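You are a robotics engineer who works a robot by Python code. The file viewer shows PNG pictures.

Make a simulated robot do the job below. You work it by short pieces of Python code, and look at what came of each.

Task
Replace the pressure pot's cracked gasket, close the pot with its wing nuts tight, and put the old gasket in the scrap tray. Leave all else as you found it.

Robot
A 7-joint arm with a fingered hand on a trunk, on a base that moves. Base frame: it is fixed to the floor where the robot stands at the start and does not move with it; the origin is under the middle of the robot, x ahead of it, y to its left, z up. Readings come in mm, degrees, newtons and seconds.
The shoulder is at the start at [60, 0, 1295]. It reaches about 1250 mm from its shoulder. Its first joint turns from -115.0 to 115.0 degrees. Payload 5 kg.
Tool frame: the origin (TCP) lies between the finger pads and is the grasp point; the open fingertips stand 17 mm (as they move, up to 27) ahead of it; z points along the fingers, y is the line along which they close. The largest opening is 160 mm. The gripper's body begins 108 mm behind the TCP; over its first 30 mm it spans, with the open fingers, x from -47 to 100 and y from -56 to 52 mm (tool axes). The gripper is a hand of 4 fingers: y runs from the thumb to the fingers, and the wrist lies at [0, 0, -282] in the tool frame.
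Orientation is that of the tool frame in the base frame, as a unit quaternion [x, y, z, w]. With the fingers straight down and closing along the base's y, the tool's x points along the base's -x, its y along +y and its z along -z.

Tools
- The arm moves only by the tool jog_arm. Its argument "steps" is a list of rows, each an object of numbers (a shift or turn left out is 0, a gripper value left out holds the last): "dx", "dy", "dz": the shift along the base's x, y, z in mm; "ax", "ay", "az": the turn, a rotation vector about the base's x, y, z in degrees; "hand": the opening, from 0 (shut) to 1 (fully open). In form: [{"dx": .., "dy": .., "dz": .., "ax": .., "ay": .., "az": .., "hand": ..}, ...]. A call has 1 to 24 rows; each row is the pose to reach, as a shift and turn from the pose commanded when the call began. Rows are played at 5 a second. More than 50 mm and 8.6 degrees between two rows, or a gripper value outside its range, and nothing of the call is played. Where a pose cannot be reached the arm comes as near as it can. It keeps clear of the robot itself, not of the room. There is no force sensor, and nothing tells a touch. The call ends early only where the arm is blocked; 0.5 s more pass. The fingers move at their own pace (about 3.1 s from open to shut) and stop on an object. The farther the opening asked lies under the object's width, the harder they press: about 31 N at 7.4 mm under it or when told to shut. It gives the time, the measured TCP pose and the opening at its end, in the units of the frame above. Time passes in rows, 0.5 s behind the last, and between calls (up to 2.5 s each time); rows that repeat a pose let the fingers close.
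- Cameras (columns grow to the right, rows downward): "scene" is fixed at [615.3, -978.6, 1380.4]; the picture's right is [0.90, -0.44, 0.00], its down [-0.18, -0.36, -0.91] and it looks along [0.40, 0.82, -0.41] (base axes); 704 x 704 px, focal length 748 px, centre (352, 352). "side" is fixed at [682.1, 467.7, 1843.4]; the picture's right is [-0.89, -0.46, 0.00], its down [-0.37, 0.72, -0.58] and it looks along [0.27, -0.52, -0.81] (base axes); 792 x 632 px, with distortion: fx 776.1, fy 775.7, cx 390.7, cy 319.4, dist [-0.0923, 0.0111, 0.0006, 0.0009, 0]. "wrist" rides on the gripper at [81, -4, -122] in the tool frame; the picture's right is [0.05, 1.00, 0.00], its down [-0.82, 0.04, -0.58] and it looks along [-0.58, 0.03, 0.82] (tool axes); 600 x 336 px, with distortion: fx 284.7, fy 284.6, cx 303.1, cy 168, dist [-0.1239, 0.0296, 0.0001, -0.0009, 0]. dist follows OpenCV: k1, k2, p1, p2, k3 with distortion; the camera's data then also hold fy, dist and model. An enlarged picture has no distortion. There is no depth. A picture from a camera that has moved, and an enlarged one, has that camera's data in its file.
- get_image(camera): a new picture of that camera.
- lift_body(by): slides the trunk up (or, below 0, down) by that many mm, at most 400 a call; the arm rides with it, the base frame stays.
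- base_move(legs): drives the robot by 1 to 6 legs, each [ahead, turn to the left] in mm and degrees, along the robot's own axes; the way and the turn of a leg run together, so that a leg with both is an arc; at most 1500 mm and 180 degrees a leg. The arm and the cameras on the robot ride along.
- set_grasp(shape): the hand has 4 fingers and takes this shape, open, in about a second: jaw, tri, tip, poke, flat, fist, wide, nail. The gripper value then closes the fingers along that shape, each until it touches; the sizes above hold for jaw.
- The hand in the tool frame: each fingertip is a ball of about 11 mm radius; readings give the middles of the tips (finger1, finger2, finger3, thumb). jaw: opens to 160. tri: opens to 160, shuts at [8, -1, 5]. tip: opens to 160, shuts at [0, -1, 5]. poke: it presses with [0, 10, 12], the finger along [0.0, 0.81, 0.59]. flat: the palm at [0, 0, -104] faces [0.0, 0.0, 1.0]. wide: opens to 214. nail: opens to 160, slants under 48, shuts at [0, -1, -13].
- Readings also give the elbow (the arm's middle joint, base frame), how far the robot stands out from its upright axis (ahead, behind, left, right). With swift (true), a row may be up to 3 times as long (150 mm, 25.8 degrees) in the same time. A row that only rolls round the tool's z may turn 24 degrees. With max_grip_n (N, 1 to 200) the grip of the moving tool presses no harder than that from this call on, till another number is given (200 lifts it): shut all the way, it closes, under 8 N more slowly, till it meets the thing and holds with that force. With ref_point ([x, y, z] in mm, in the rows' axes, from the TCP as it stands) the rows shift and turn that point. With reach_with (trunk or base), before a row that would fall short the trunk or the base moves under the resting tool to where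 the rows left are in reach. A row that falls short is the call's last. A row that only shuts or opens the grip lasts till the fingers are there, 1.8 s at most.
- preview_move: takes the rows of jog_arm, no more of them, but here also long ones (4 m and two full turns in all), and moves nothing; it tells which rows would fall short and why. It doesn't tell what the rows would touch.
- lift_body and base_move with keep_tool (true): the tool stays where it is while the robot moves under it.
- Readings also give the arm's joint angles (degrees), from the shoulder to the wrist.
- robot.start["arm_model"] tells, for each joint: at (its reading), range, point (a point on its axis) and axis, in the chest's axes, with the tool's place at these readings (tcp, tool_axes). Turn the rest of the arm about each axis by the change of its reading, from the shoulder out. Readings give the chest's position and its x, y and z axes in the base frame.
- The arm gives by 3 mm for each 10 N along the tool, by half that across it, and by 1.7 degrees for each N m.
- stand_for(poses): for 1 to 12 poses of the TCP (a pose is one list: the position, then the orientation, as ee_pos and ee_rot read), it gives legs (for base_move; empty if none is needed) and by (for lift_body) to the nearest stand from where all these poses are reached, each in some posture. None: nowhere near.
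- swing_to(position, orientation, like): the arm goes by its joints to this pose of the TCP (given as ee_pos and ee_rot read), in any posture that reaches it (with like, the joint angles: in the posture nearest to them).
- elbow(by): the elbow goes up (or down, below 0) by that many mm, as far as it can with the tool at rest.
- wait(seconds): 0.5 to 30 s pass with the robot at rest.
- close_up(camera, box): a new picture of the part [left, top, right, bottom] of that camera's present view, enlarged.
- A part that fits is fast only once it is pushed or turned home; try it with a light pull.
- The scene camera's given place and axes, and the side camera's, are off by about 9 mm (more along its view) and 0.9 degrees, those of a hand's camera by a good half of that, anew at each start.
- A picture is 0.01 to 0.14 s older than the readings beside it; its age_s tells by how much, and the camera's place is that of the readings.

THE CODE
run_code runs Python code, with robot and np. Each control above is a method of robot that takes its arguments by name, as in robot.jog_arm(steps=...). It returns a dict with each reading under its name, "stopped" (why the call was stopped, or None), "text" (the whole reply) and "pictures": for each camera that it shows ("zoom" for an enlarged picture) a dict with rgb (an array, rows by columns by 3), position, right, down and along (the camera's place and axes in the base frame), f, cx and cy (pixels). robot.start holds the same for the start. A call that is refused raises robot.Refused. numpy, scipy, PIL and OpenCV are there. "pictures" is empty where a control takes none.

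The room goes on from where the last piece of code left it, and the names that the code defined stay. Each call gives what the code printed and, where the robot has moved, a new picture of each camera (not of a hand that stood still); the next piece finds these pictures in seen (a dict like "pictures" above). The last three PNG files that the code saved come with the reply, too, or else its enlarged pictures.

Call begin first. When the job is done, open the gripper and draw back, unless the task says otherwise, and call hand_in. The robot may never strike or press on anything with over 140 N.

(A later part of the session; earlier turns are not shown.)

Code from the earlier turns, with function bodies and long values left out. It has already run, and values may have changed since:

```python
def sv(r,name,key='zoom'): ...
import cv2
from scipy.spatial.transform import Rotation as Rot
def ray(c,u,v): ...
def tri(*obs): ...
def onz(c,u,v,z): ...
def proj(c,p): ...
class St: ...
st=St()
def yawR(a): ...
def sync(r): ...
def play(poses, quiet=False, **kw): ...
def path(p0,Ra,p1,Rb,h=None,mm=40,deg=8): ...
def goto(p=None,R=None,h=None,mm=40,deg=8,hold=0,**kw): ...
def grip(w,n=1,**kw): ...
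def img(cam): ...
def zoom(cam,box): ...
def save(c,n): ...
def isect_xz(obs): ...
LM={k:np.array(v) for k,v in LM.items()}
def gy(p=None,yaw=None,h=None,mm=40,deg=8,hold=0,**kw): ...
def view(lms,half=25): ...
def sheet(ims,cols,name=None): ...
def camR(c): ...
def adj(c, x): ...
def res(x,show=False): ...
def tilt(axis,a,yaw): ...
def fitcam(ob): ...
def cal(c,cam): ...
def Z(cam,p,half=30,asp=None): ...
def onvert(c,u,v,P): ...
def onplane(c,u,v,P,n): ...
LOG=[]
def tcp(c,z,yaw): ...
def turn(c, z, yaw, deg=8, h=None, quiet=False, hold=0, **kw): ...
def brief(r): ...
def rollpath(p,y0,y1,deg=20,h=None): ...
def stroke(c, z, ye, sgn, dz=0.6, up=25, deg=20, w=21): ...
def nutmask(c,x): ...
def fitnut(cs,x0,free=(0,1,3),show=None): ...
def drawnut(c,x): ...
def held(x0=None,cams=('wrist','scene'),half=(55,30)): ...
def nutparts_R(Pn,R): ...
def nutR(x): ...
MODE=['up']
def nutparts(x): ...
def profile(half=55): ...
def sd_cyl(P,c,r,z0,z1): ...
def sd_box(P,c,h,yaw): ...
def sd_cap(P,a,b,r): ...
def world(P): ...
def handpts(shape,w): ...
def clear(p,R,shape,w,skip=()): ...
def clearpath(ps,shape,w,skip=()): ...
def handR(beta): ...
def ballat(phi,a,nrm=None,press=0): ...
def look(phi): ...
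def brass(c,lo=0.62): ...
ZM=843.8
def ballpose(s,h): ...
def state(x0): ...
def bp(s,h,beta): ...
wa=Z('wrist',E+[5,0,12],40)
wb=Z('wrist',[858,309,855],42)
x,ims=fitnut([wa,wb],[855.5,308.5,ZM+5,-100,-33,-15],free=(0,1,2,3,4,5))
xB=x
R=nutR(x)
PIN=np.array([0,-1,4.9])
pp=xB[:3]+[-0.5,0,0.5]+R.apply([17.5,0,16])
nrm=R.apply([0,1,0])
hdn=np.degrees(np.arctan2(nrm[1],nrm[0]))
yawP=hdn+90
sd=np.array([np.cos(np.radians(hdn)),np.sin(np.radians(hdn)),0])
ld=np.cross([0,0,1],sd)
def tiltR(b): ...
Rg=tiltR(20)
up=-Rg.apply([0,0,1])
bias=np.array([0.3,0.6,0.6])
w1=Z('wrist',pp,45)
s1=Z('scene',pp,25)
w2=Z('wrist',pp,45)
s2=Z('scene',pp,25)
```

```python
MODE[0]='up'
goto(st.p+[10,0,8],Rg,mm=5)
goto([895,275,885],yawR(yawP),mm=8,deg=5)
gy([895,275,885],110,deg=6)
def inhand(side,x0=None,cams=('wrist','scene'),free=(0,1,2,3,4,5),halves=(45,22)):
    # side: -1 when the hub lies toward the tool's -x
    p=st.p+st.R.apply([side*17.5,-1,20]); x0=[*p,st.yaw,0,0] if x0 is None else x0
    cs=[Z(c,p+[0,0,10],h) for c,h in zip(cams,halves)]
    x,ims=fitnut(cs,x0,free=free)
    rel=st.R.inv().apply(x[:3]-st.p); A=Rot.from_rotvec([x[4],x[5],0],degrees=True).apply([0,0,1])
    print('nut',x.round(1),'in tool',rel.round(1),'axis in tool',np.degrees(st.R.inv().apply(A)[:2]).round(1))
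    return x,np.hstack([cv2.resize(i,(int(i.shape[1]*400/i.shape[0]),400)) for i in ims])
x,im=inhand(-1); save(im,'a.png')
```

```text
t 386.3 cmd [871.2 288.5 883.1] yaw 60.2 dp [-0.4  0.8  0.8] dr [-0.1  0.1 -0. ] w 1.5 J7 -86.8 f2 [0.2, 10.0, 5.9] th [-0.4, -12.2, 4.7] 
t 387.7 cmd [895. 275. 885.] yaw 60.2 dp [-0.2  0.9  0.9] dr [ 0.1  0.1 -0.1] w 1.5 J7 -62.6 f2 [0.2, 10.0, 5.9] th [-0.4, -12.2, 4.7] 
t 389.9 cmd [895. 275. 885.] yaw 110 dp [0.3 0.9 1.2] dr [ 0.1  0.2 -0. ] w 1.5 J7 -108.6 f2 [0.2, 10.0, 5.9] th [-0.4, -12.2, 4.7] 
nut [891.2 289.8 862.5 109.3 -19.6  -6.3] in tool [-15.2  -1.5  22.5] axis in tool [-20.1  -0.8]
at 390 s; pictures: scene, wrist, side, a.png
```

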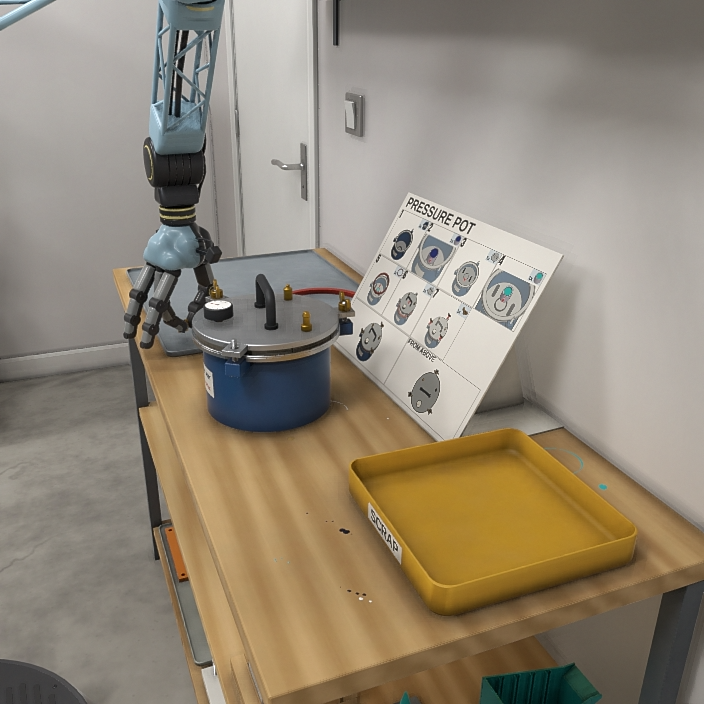

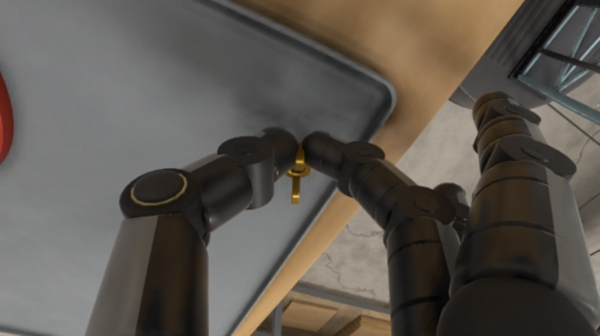

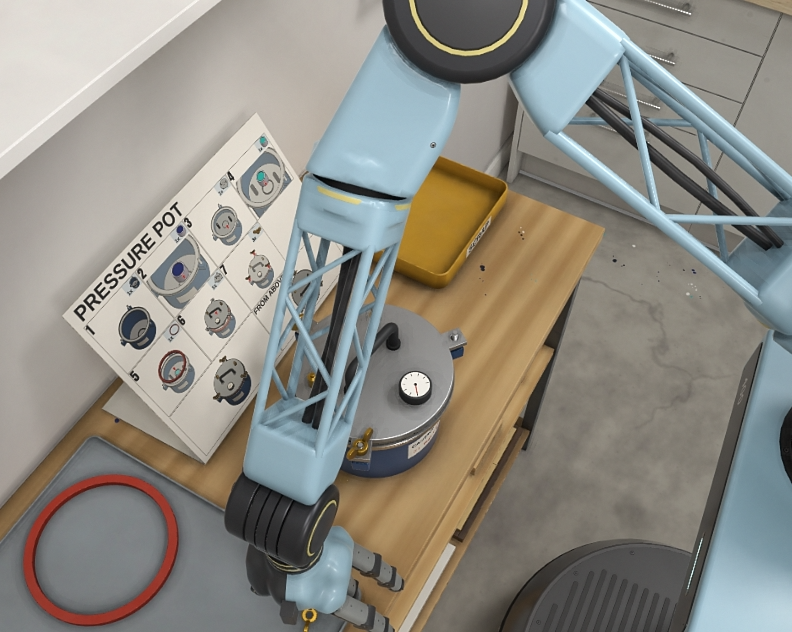

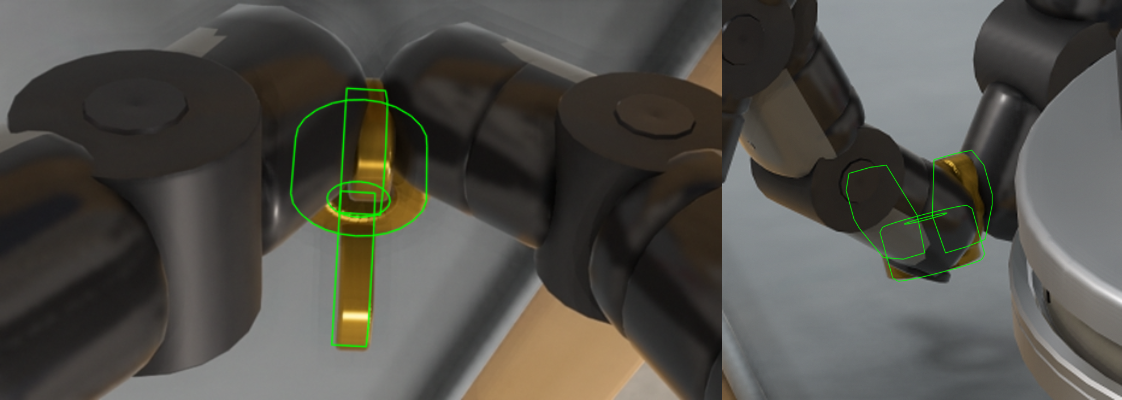

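```python
gy([925,272,880],90,mm=10,deg=6)
gy([925,272,870],mm=4)
gy([925,272,864.5],mm=1.5,hold=1)
w1=Z('wrist',st.p+[0,10,-12],45)
grip(8,n=2); grip(20,n=2)
gy(st.p+[0,0,35],mm=6)
w2=Z('wrist',[925,289,853],45)
x,ims=fitnut([w2],[925,289,ZM,90,0,0]); print(x); NUT={'B':x}
sheet([w1['rgb'],ims[0]],2,'a.png');
```

```text
t 391.1 cmd [925. 272. 880.] yaw 90 dp [-1.2  0.2  0.4] dr [0.2 0.3 0.2] w 1.5 J7 -95.0 f2 [0.2, 10.0, 5.9] th [-0.4, -12.2, 4.7] 
t 392.1 cmd [925. 272. 870.] yaw 90 dp [0.4 0.8 0.5] dr [ 0.1  0.2 -0.2] w 1.5 J7 -93.9 f2 [0.2, 10.0, 5.9] th [-0.4, -12.2, 4.7] 
t 393.3 cmd [925.  272.  864.5] yaw 90 dp [-0.2  0.9  1.2] dr [ 0.2  0.2 -0.2] w 1.5 J7 -93.5 f2 [0.2, 10.0, 5.9] th [-0.4, -12.2, 4.7] 
t 394.9 cmd [925.  272.  864.5] yaw 90 dp [-0.1  0.   1. ] dr [ 0.1  0.2 -0.2] w 7.9 J7 -93.5 f2 [-1.3, 14.1, 6.3] th [-0.1, -16.7, 4.9] 
t 395.8 cmd [925.  272.  864.5] yaw 90 dp [-0.1  0.   1. ] dr [ 0.   0.2 -0.2] w 20.1 J7 -93.5 f2 [0.6, 20.1, 6.4] th [0.6, -22.8, 3.9] 
t 397.5 cmd [925.  272.  899.5] yaw 90 dp [ 0.3  2.2 -1. ] dr [ 0.   0.2 -0.2] w 20.1 J7 -96.0 f2 [0.6, 20.1, 6.4] th [0.6, -22.8, 3.9] 
[925.75 293.28 843.8   85.56   0.     0.  ]
at 398 s; pictures: scene, wrist, side, a.png
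```

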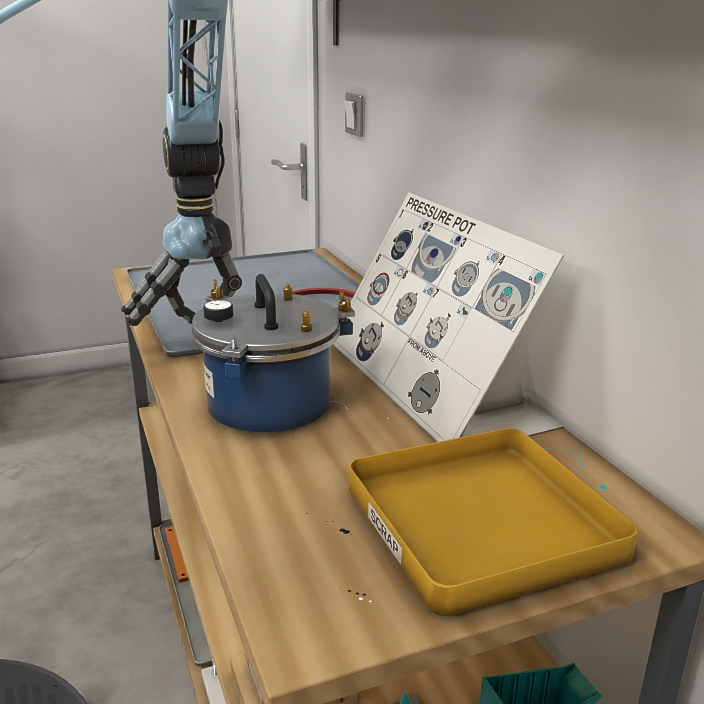

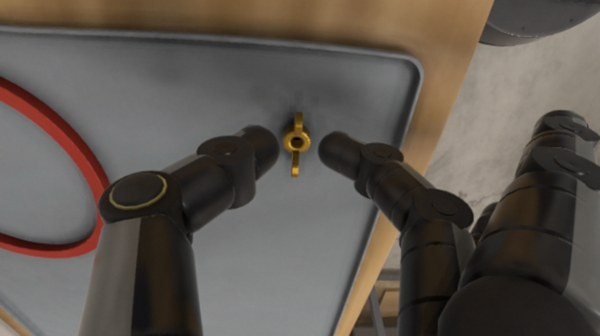

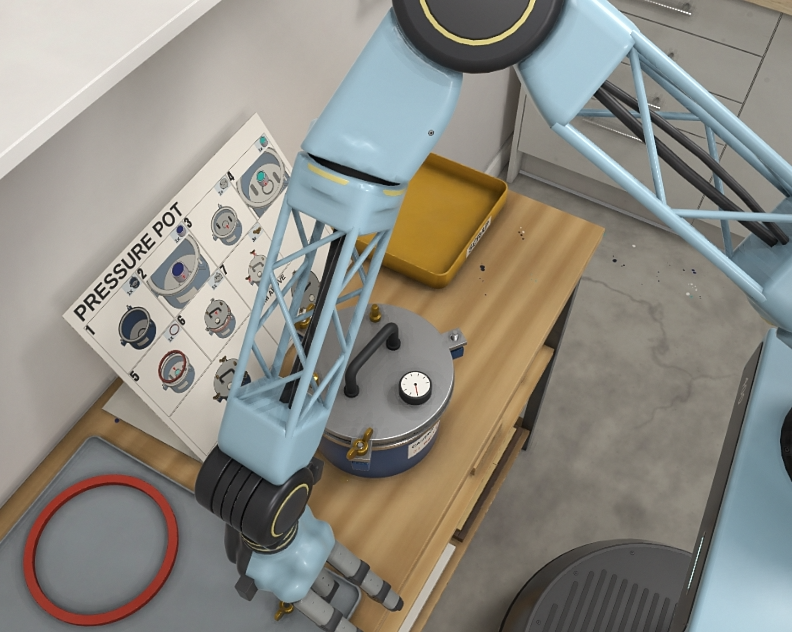

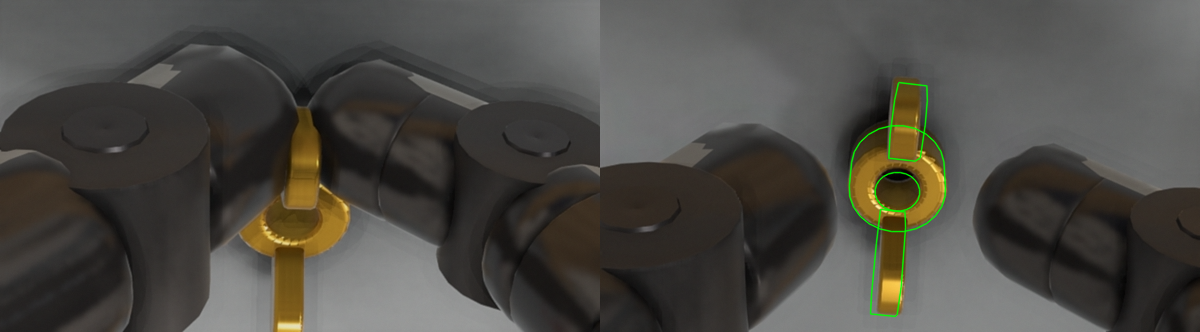

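```python
A=LM['A']; Cc=LM['C']
for k in 'AC':
    print(k,min([clear(np.array([*LM[k][:2],1007]),yawR(y),'jaw',21,skip=('lugA','lugC','flange','body','blockA','blockC'))[0]+(y,) for y in range(-180,180,5)]))
gy([925,272,1075],90,mm=35)
r=robot.set_grasp(shape='jaw')
gy(tcp(A,1075,-99),-99,h=24/160.,max_grip_n=200)
gy(tcp(A,1030,-99),mm=20)
w1=Z('wrist',A,50)
gy(tcp(A,1006,-99),mm=8)
grip(19,n=2)
ims=[w1['rgb'],Z('wrist',A,50)['rgb']]
for y in [-55,-45,-38,-30,-20,-5]:
    turn(A,1006,y,deg=6)
    if LOG[-1][5]<-1.8: break
ims.append(Z('wrist',A,50)['rgb']); sheet(ims,2,'a.png');
```

```text
A (8.2, 'handle', -175)
C (28.5, 'nipple', 90)
t 399.3 cmd [ 925.  272. 1075.] yaw 90 dp [ 0.7  1.6 -0.3] dr [ 0.2  0.2 -0.2] w 20.2 J7 -108.8 f2 [0.0, 20.7, 6.1] th [0.6, -22.8, 3.9] 
t 406.1 cmd [ 910.4  110.2 1075. ] yaw -99 dp [ 1.1  0.6 -0.3] dr [-0.4 -0.  -0.1] w 23.8 J7 31.7 f2 [-0.3, 21.3, 6.4] th [-0.1, -24.1, 4.4] 
t 407.2 cmd [ 910.4  110.2 1030. ] yaw -99 dp [0.2 1.6 0.2] dr [-0.5 -0.1 -0.1] w 23.8 J7 33.4 f2 [-0.3, 21.3, 6.4] th [-0.1, -24.1, 4.4] 
t 408.5 cmd [ 910.4  110.2 1006. ] yaw -99 dp [-0.1  0.7  1.1] dr [-0.5 -0.1 -0.1] w 23.8 J7 34.2 f2 [-0.3, 21.3, 6.4] th [-0.1, -24.1, 4.4] 
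t 409.5 cmd [ 910.4  110.2 1006. ] yaw -99 dp [-0.1  0.7  1.1] dr [-0.5 -0.1 -0.1] w 18.3 J7 34.2 f2 [0.2, 19.7, 7.0] th [-0.3, -22.2, 3.3] 
t 411.5 cmd [ 910.3  110.8 1006. ] yaw -55 dp [-0.6  1.8 -0.2] dr [-0.3  0.  -0. ] w 18.6 J7 4.6 f2 [0.2, 19.7, 7.0] th [-0.3, -22.2, 3.3] 
t 412.4 cmd [ 910.2  111.  1006. ] yaw -45 dp [0.1 0.8 0.9] dr [-0.3 -0.1  0.1] w 18.7 J7 -2.8 f2 [0.2, 19.7, 7.0] th [0.6, -23.3, 4.8] 
t 413.4 cmd [ 910.1  111.  1006. ] yaw -38 dp [-0.3  0.9  1.2] dr [-0.1 -0.2 -0.6] w 19.4 J7 -7.6 f2 [-0.4, 21.2, 7.4] th [-0.1, -23.6, 4.4] 
t 414.3 cmd [ 910.   111.1 1006. ] yaw -30 dp [-1.3  1.2  0.2] dr [-0.  -0.1 -0.6] w 20.2 J7 -13.8 f2 [-0.3, 20.1, 6.0] th [0.7, -23.3, 3.0] 
t 415.2 cmd [ 909.9  111.2 1006. ] yaw -20 dp [-1.  -0.3  0.6] dr [ 0.1 -0.1 -0.2] w 18.3 J7 -22.0 f2 [0.1, 17.6, 5.2] th [-0.1, -20.7, 3.9] 
t 416.3 cmd [ 909.6  111.2 1006. ] yaw -5 dp [-1.  -0.   0.3] dr [-0.  -0.1 -0.3] w 18.8 J7 -33.5 f2 [0.3, 20.2, 6.1] th [-0.1, -20.7, 3.9]
at 416 s; pictures: scene, wrist, side, a.png
```

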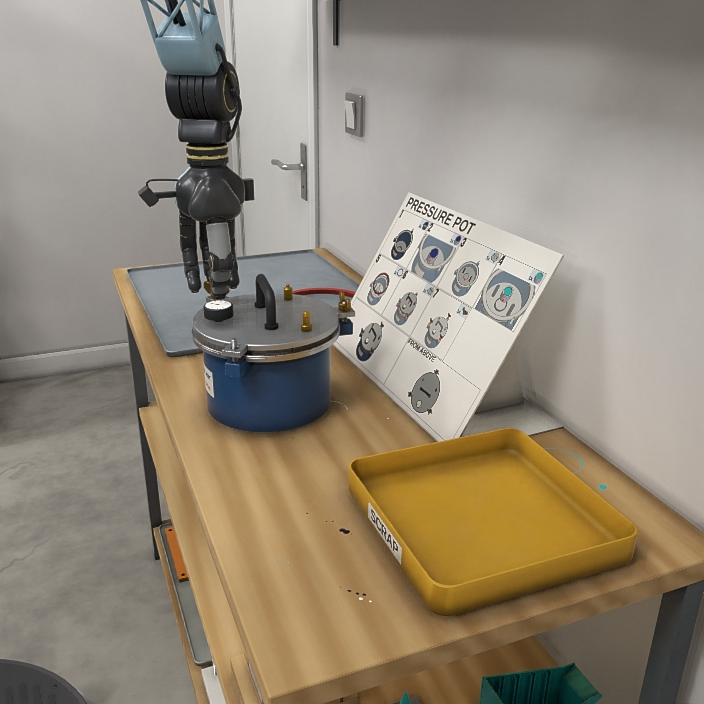

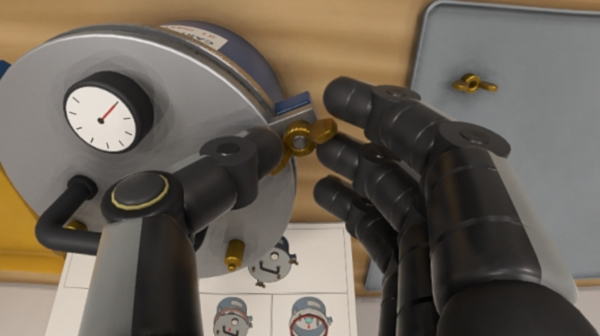

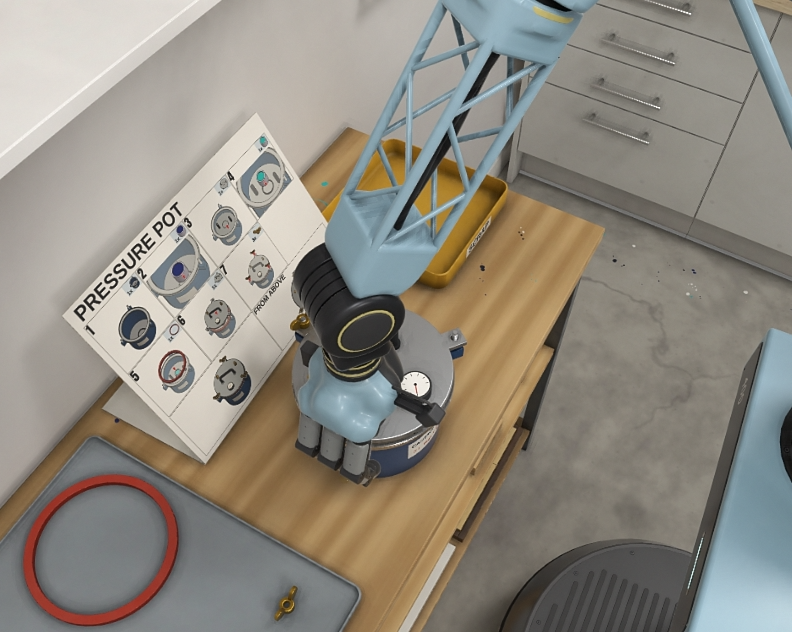

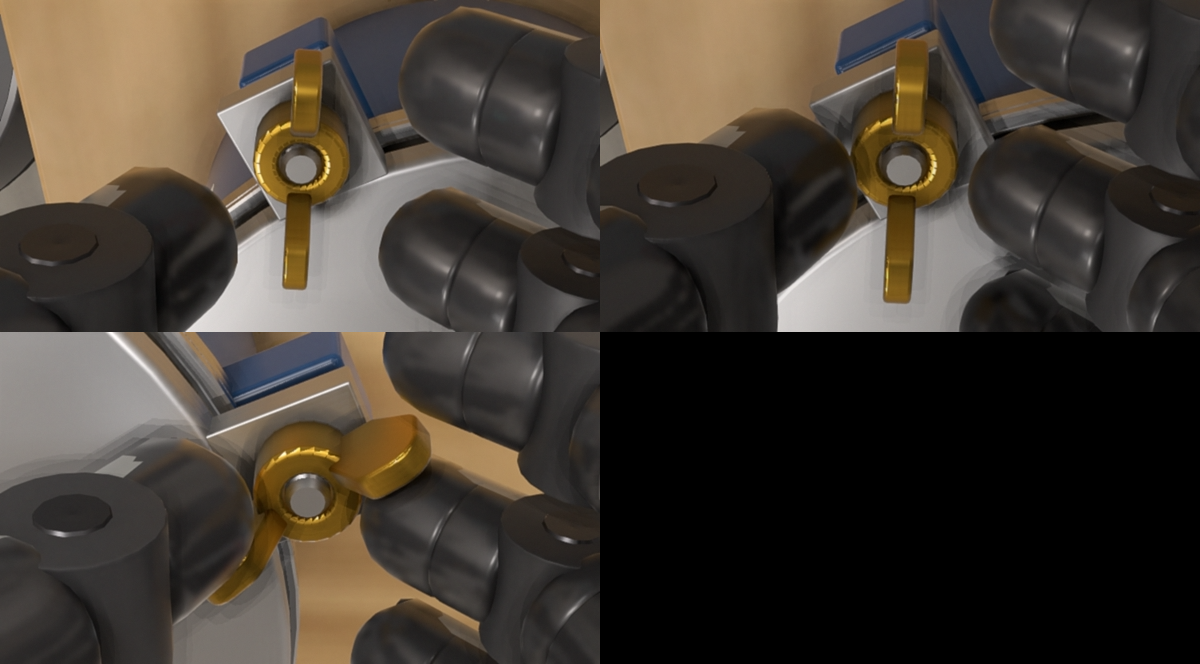

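```python
def unscrew(k,ye,n=7,r0=0.4):
    c=LM[k]
    turn(c,1006.5,ye,h=21/160.)
    turn(c,1006.5,ye-25,quiet=True)
    gy([c[0],c[1],1032],mm=13,quiet=True)
    gy(None,ye-100,quiet=True)
    ri=r0
    for i in range(n):
        r=stroke(c,1007+ri,ye,+1); ri=min(3.8,ri+0.625)
        if r['stopped']: break
    return r
r=unscrew('A',72)
w1=Z('wrist',A,45); z1=Z('scene',A,25)
x,ims=fitnut([w1],[A[0],A[1],987.8,20,0,0]); print(x,r['elbow']); xA=x
save(ims[0],'a.png'); save(drawnut(z1,x),'b.png')
```

```text
t 418.7 cmd [ 908.7  110.6 1006.5] yaw 72 dp [0.2 0.2 0.9] dr [-0.  -0.2 -0.4] w 20.3 J7 -96.6 f2 [-0.6, 21.2, 7.0] th [0.0, -23.4, 3.3] 
z 1007.4 end dp [-0.7  2.1  1.2] dr [-0.   0.3  0.2] w 21.1 J7 -96.2
z 1008.0 end dp [0.7 1.2 0.8] dr [-0.  -0.2 -0.1] w 19.6 J7 -95.0
z 1008.6 end dp [-0.7  0.9  0.1] dr [0.  0.  0.2] w 20.3 J7 -94.7
z 1009.3 end dp [-0.2  2.3  1.2] dr [ 0.3 -0.2  0.1] w 20.4 J7 -93.9
z 1009.9 end dp [0.7 0.7 0.9] dr [ 0.2 -0.   0. ] w 20.6 J7 -93.5
z 1010.5 end dp [ 0.   0.5 -0. ] dr [ 0.   0.  -0.1] w 20.4 J7 -92.8
z 1010.8 end dp [-0.9  1.6  1.5] dr [ 0.   0.2 -0.1] w 20.4 J7 -92.9
[908.89 110.55 987.8   24.15   0.     0.  ] [714.3, -79.9, 1691.6]
at 474 s; pictures: scene, wrist, side, a.png, b.png
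```

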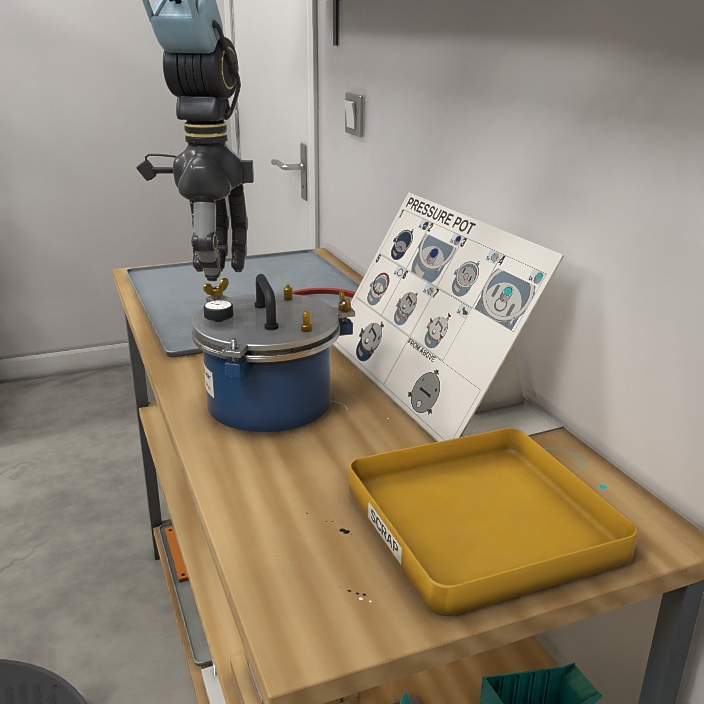

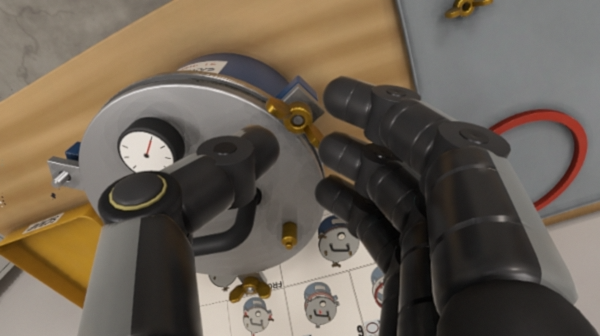

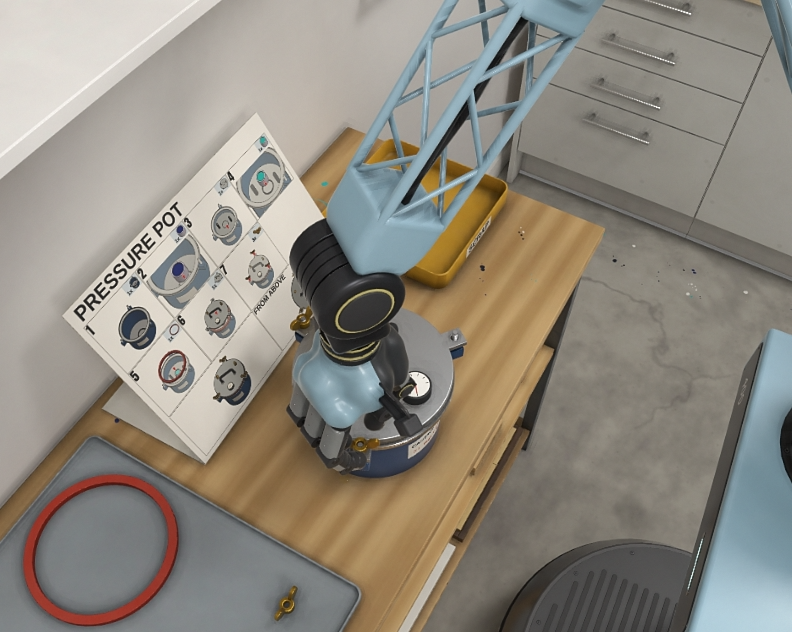

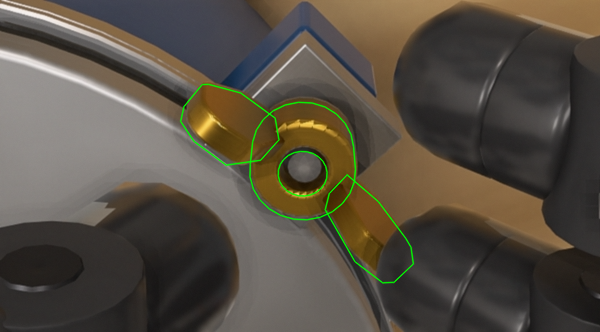

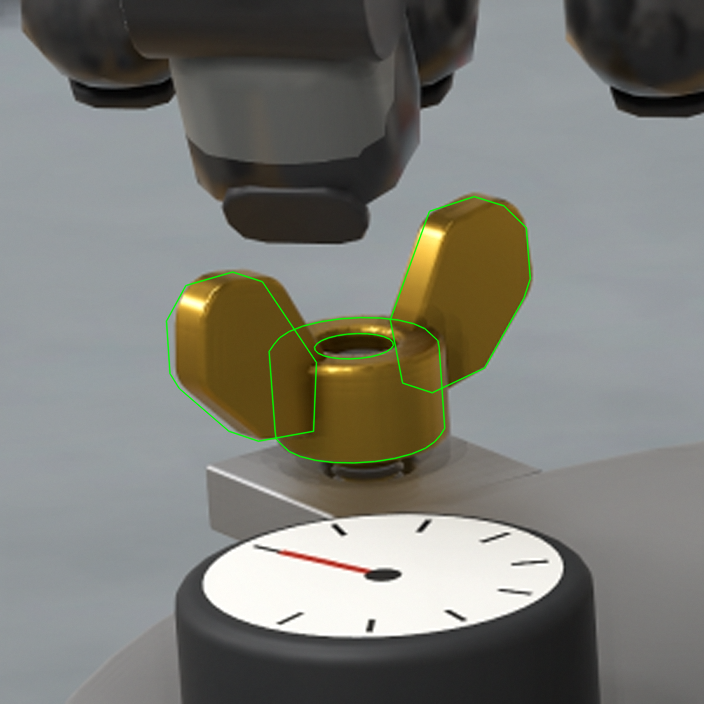

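```python
BIAS=np.array([0.0,0.7,0.6])
HUB=np.array([17.5,-1.0,20.0])   # the nut's base centre in the tool frame, when held
def nutpose(c,zb,yaw): return np.array([c[0],c[1],zb])-yawR(yaw).apply(HUB)-BIAS
def picknut(c,zb,yaw,fixxy=False):
    gy(nutpose(c,zb+32,yaw),yaw,h=18/160.,mm=25,quiet=True)
    w1=Z('wrist',[c[0],c[1],zb+10],45)
    x,ims=fitnut([w1],[c[0],c[1],zb,yaw,0,0]); print('seen',x)
    if not fixxy: c=x[:2]
    yaw=x[3]
    gy(nutpose(c,zb+20,yaw),yaw,mm=8,quiet=True)
    gy(nutpose(c,zb,yaw),mm=6)
    w2=Z('wrist',[c[0],c[1],zb+10],45)
    grip(0,n=4,max_grip_n=7,quiet=True); grip(0,n=2,max_grip_n=13)
    w3=Z('wrist',[c[0],c[1],zb+10],45)
    return [ims[0],w2['rgb'],w3['rgb']]
gy([A[0],A[1]+10,1080],25,mm=20)
robot.set_grasp(shape='tip'); grip(18,n=2); grip(18,n=2)
print(clear(nutpose(A,987.8,25),yawR(25),'tip',18,skip=('lugA','flange','body')))
ims=picknut(A,987.8,25,fixxy=True)
gy(st.p+[0,0,6],mm=2)
x,im=inhand(+1,cams=('wrist','scene'),halves=(45,25))
sheet(ims,2,'a.png'); save(im,'b.png')
```

```text
t 476.0 cmd [ 909.6  120.3 1080. ] yaw 25 dp [ 0.7  1.1 -0.3] dr [ 0.2 -0.3 -0. ] w 20.4 J7 -57.1 f2 [-0.2, 21.1, 6.3] th [0.1, -23.0, 4.5] 
t 480.4 cmd [ 909.6  120.3 1080. ] yaw 25 dp [ 0.5  0.8 -0.3] dr [ 0.2 -0.3 -0.2] w 16.9 J7 -57.0 f2 [0.2, 19.1, 7.0] th [-0.1, -22.8, 4.8] 
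t 480.9 cmd [ 909.6  120.3 1080. ] yaw 25 dp [ 0.6  0.8 -0.3] dr [ 0.2 -0.3 -0.2] w 17.1 J7 -57.0 f2 [0.2, 19.1, 7.0] th [-0.1, -22.8, 4.8] 
[(15.3, 'handle'), (23.1, 'blockA'), (53.1, 'valve')]
seen [908.49 109.29 987.8   25.71   0.     0.  ]
t 484.0 cmd [ 924.9  118.1 1007.2] yaw 25.7 dp [-0.2  1.7  1. ] dr [ 0.2 -0.1 -0.3] w 17.1 J7 -52.3 f2 [0.2, 19.1, 7.0] th [-0.1, -22.8, 4.8] 
t 486.7 cmd [ 924.9  118.1 1007.2] yaw 25.7 dp [-0.1  1.6  0.9] dr [ 0.2 -0.1 -0.3] w 0.6 J7 -52.3 f2 [0.1, 9.5, 6.3] th [0.0, -12.2, 3.4] 
t 487.7 cmd [ 924.9  118.1 1013.2] yaw 25.7 dp [-0.4  0.2  0.9] dr [ 0.2 -0.1 -0.3] w 0.6 J7 -52.9 f2 [0.1, 9.5, 6.3] th [0.0, -12.2, 3.4] 
nut [910.1 110.7 994.1  25.7  -2.2  -1.6] in tool [16.5 -0.3 19.1] axis in tool [0.5 2.7]
at 488 s; pictures: scene, wrist, side, a.png, b.png
```

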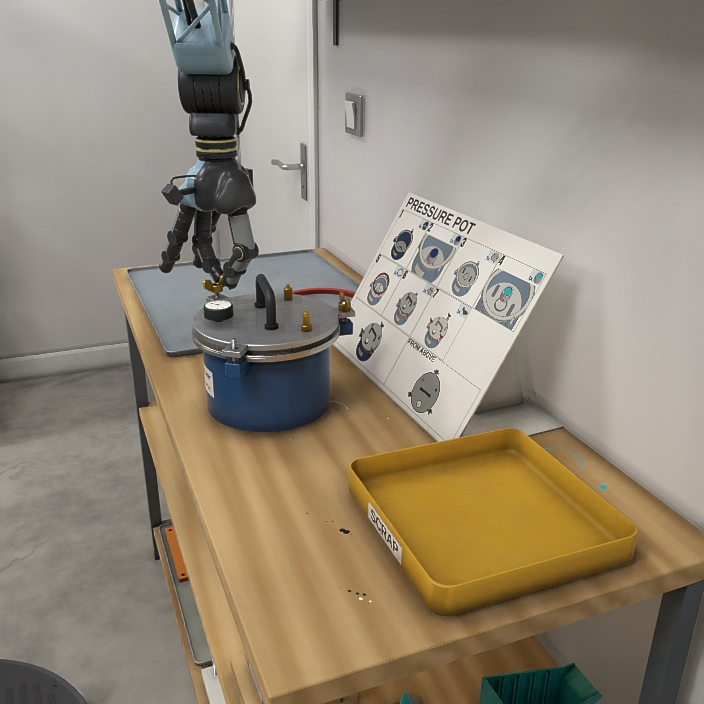

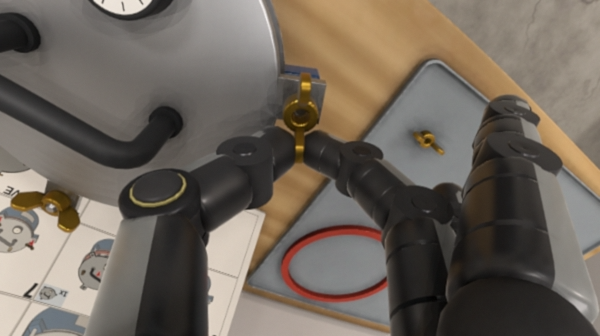

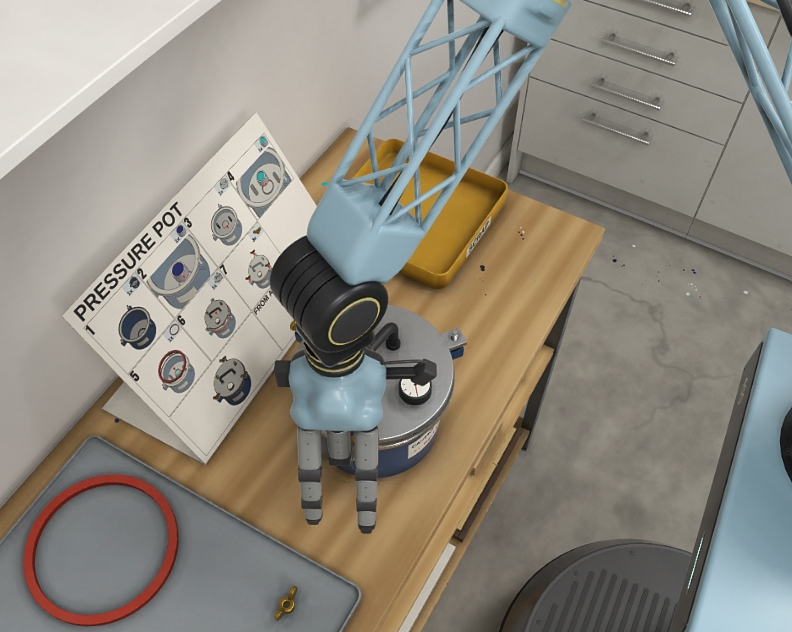

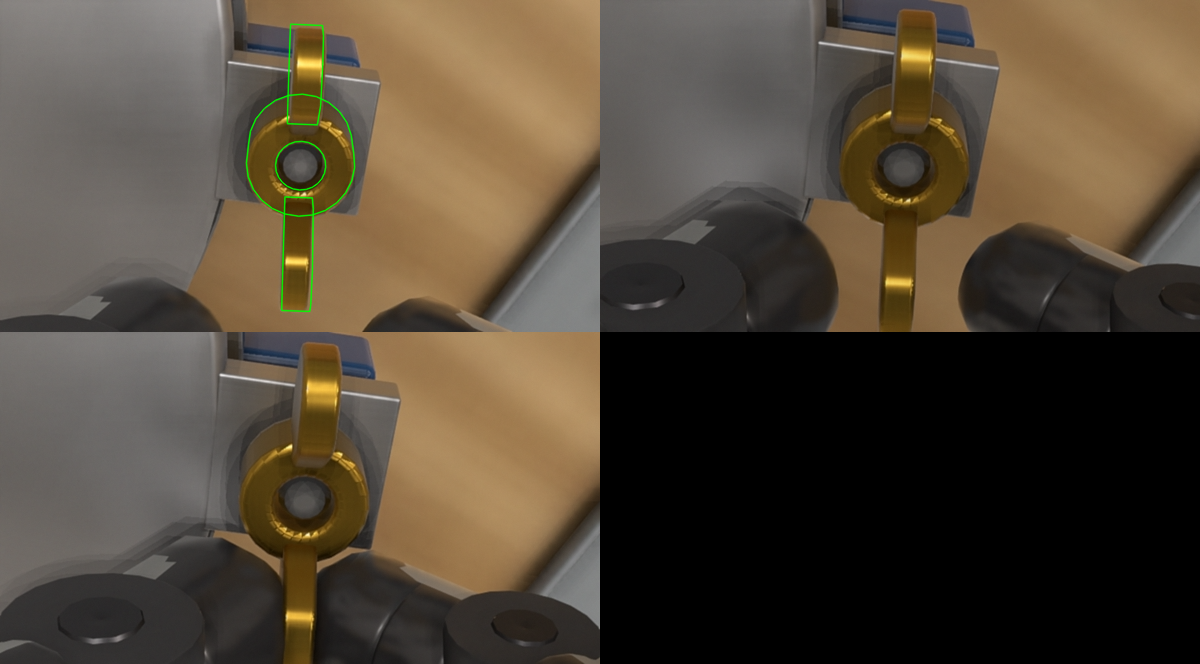

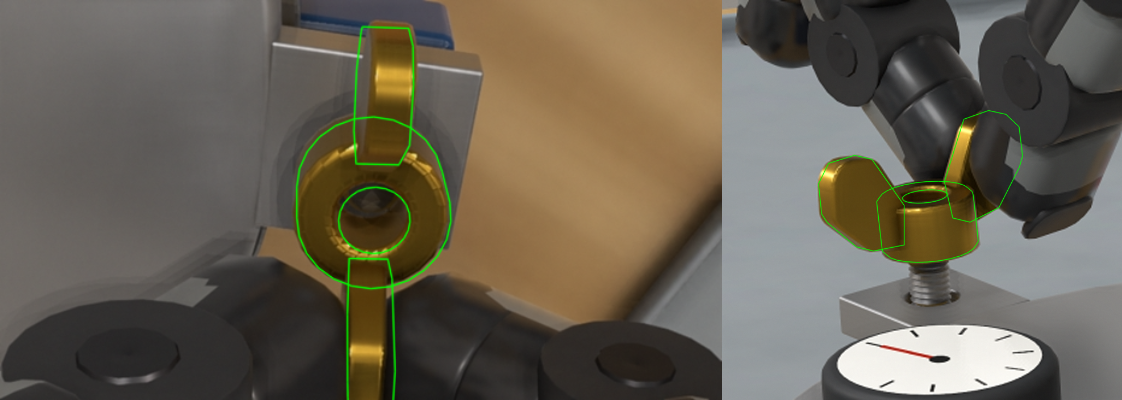

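```python
gy(st.p+[0,0,10],mm=3)
x,im=inhand(+1,halves=(45,25))
robot.wait(seconds=3)
x,im=inhand(+1,halves=(45,25)); save(im,'b.png')
rel=st.R.inv().apply(x[:3]-st.p)
def placenut(c,yaw,zs=ZM):
    gy(nutpose(c,zs+25,yaw),yaw,mm=25,quiet=True)
    w0=Z('wrist',[c[0],c[1],zs+35],45)
    gy(nutpose(c,zs+5,yaw),mm=7,quiet=True)
    gy(nutpose(c,zs-0.2,yaw),mm=1.7,hold=1)
    grip(8,n=2,quiet=True); grip(20,n=2,quiet=True)
    gy(st.p+[0,0,32],mm=6,quiet=True)
    w2=Z('wrist',[c[0],c[1],zs+10],45)
    x,ims=fitnut([w2],[c[0],c[1],zs,yaw,0,0]); print('placed',x)
    return x,[w0['rgb'],ims[0]]
if abs(rel[2]-19.4)<2:
    gy([925,300,1025],60,mm=25,deg=6)
    gy([925,400,1000],90,mm=25,deg=6)
    NUT['A'],ims=placenut([925,385],90); sheet(ims,2,'a.png')
```

```text
t 488.7 cmd [ 924.9  118.1 1023.2] yaw 25.7 dp [-0.7  1.  -0.5] dr [ 0.2 -0.1 -0.3] w 0.6 J7 -53.8 f2 [0.1, 9.5, 6.3] th [0.0, -12.2, 3.4] 
nut [ 910.5  111.4 1002.8   26.9   -4.    -1.5] in tool [15.9  0.2 20.4] axis in tool [-0.4  4.3]
nut [ 910.6  111.2 1003.    27.    -4.2   -1.8] in tool [15.9 -0.1 20.2] axis in tool [-0.2  4.5]
t 493.8 cmd [ 925.  300. 1025.] yaw 60 dp [ 0.9 -0.4 -0.7] dr [ 0.4  0.2 -0.3] w 0.5 J7 -71.0 f2 [0.1, 9.5, 6.3] th [0.0, -12.2, 3.4] 
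t 495.4 cmd [ 925.  400. 1000.] yaw 90 dp [-1.2  1.5  0.8] dr [ 0.3 -0.  -0.3] w 0.5 J7 -93.3 f2 [0.1, 9.5, 6.3] th [0.0, -12.2, 3.4] 
t 499.2 cmd [924.  401.8 863. ] yaw 90 dp [-0.4  1.6  1. ] dr [ 0.4  0.1 -0.1] w 0.6 J7 -88.0 f2 [0.1, 9.5, 6.3] th [0.0, -12.2, 3.4] 
placed [925.61 388.68 843.8   89.64   0.     0.  ]
at 503 s; pictures: scene, wrist, side, b.png, a.png
```

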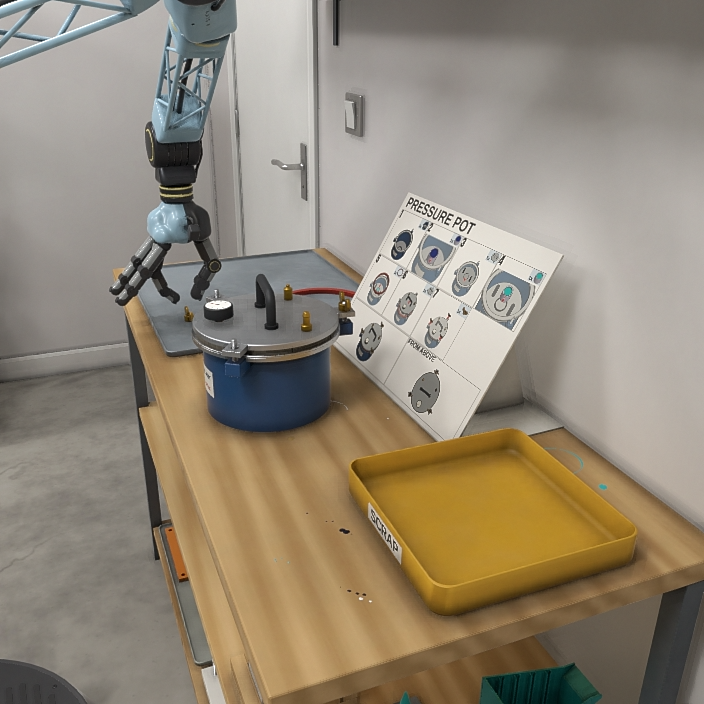

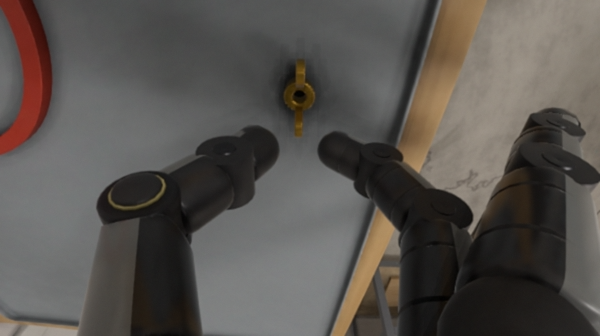

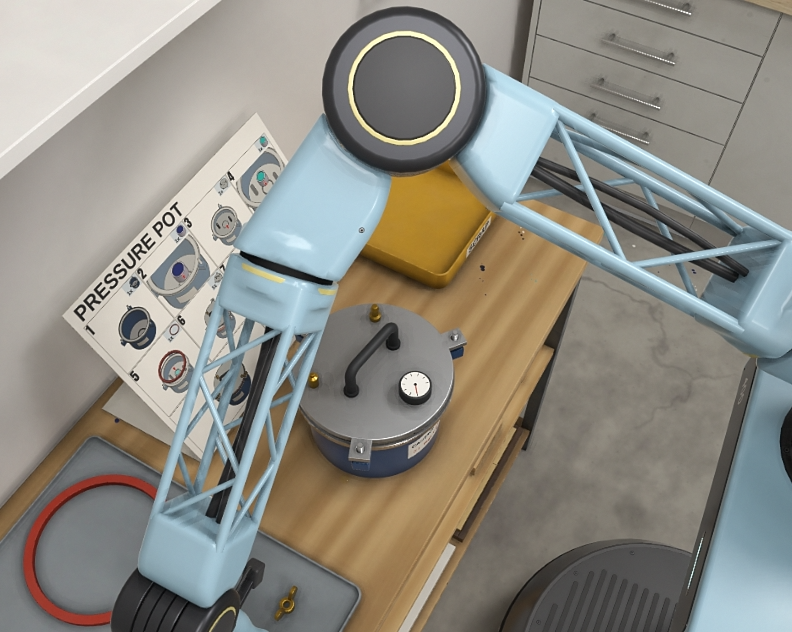

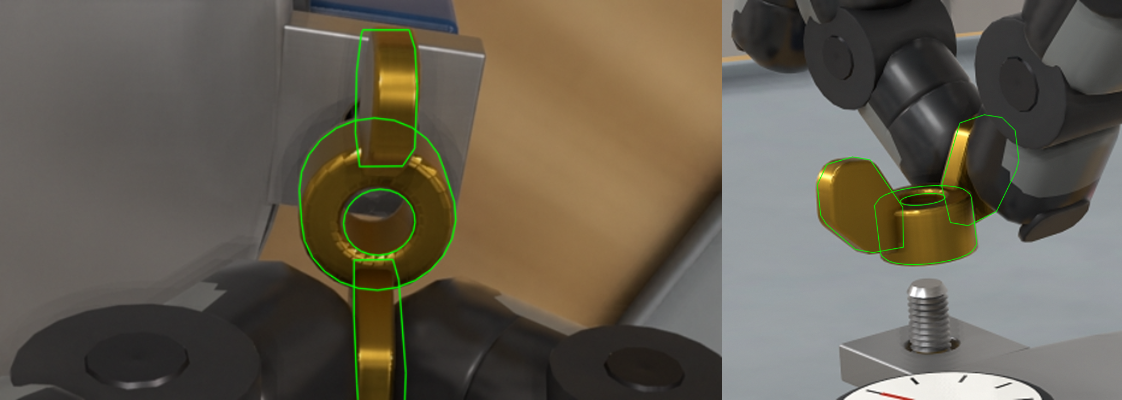

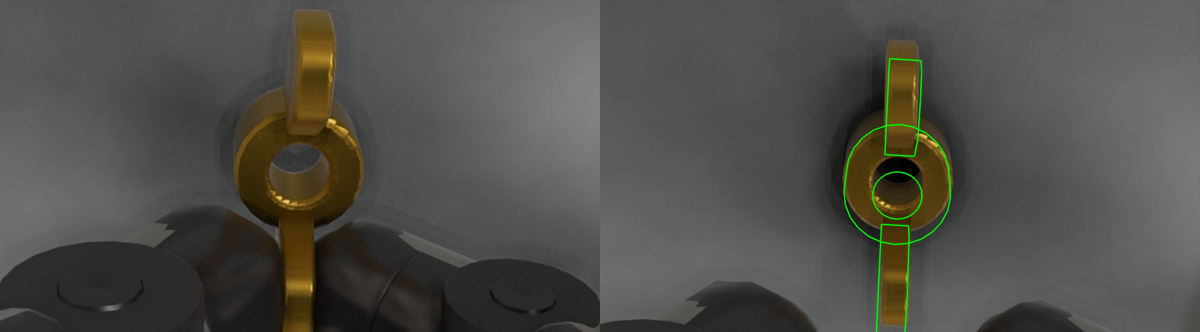

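```python
BG=['wood']
def brass(c):
    h=cv2.cvtColor(cv2.GaussianBlur(c['rgb'],(0,0),1),cv2.COLOR_RGB2HSV).astype(float)
    lo=0.62 if BG[0]=='wood' else 0.36
    sat=h[...,1]/255; m=np.clip((sat-lo)/0.10,0,1)*((h[...,0]>8)&(h[...,0]<32))
    rgb=c['rgb'].astype(int); m=np.maximum(m,((rgb[...,0]>245)&(rgb[...,1]>215)&(rgb[...,2]<rgb[...,0]-40))*1.0)
    dark=(h[...,2]<125)&(sat<0.40)
    return m,np.where(dark,0.15 if BG[0]=='wood' else 0.7,1.0)
BG[0]='mat'; x,ims=fitnut([Z('wrist',[925,386,ZM+10],45)],[925,386,ZM,90,0,0]); print(x); NUT['A']=x; save(ims[0],'b.png'); BG[0]='wood'
gy([925,380,1075],90,mm=35)
r=robot.set_grasp(shape='jaw')
gy(tcp(Cc,1075,-98),-98,h=24/160.,max_grip_n=200)
gy(tcp(Cc,1030,-98),mm=20)
w1=Z('wrist',Cc,50)
gy(tcp(Cc,1006,-98),mm=8)
grip(19,n=2)
ims=[w1['rgb'],Z('wrist',Cc,50)['rgb']]
for y in [-54,-44,-37,-29,-19,-4]:
    turn(Cc,1006,y,deg=6)
    if LOG[-1][5]<-1.8: break
ims.append(Z('wrist',Cc,50)['rgb']); sheet(ims,2,'a.png'); print(st.r['elbow'])
```

```text
[925.63 386.28 843.8   90.98   0.     0.  ]
t 505.0 cmd [ 925.  380. 1075.] yaw 90 dp [0.4 1.1 0.3] dr [ 0.4  0.1 -0.1] w 20.5 J7 -97.4 f2 [0.2, 19.5, 6.9] th [0.1, -23.4, 4.2] 
t 511.8 cmd [1068.6  -21.5 1075. ] yaw -98 dp [-0.1  1.4 -0.3] dr [-0.3 -0.1 -0.2] w 24.3 J7 24.2 f2 [0.0, 22.1, 6.1] th [-0.4, -25.5, 5.1] 
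t 513.0 cmd [1068.6  -21.5 1030. ] yaw -98 dp [0.7 0.6 0.4] dr [-0.1 -0.2 -0. ] w 24.3 J7 25.9 f2 [0.0, 22.1, 6.1] th [-0.4, -25.5, 5.1] 
t 513.9 cmd [1068.6  -21.5 1006. ] yaw -98 dp [ 0.5  0.8 -0.4] dr [-0.1 -0.2 -0. ] w 24.3 J7 26.6 f2 [0.0, 22.1, 6.1] th [-0.4, -25.5, 5.1] 
t 515.0 cmd [1068.6  -21.5 1006. ] yaw -98 dp [ 0.3  0.9 -0.1] dr [-0.1 -0.2 -0. ] w 17.7 J7 26.6 f2 [0.1, 19.9, 7.0] th [-0.9, -21.3, 3.3] 
t 516.9 cmd [1068.4  -20.9 1006. ] yaw -54 dp [0.4 1.5 0.8] dr [-0.1 -0.5 -0.1] w 18.3 J7 -8.2 f2 [0.1, 19.9, 7.0] th [0.6, -22.4, 4.1] 
t 517.7 cmd [1068.3  -20.7 1006. ] yaw -44 dp [-0.   1.3  1.4] dr [-0.1 -0.3 -0. ] w 19.8 J7 -16.5 f2 [0.1, 19.9, 7.0] th [0.0, -22.3, 4.3] 
t 518.7 cmd [1068.2  -20.7 1006. ] yaw -37 dp [-0.4  1.1  1.4] dr [-0.3 -0.1 -0.8] w 19.7 J7 -21.2 f2 [0.3, 21.7, 5.4] th [0.0, -22.3, 4.3] 
t 519.6 cmd [1068.1  -20.6 1006. ] yaw -29 dp [-1.3  0.4 -0.6] dr [-0.  -0.1 -0.4] w 19.1 J7 -28.4 f2 [0.1, 20.9, 7.4] th [0.0, -22.3, 4.3] 
t 520.6 cmd [1068.   -20.5 1006. ] yaw -19 dp [ 1.7  0.  -0.2] dr [-0.1 -0.1 -0.2] w 19.1 J7 -37.1 f2 [-0.3, 16.6, 5.0] th [0.2, -21.1, 3.0] 
t 521.7 cmd [1067.8  -20.5 1006. ] yaw -4 dp [-1.6  1.2  0. ] dr [-0.  -0.1 -0.1] w 20.3 J7 -50.2 f2 [-0.3, 20.2, 5.9] th [-0.1, -22.4, 3.2] 
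[772.6, -192.1, 1600.1]
at 522 s; pictures: scene, wrist, side, b.png, a.png
```

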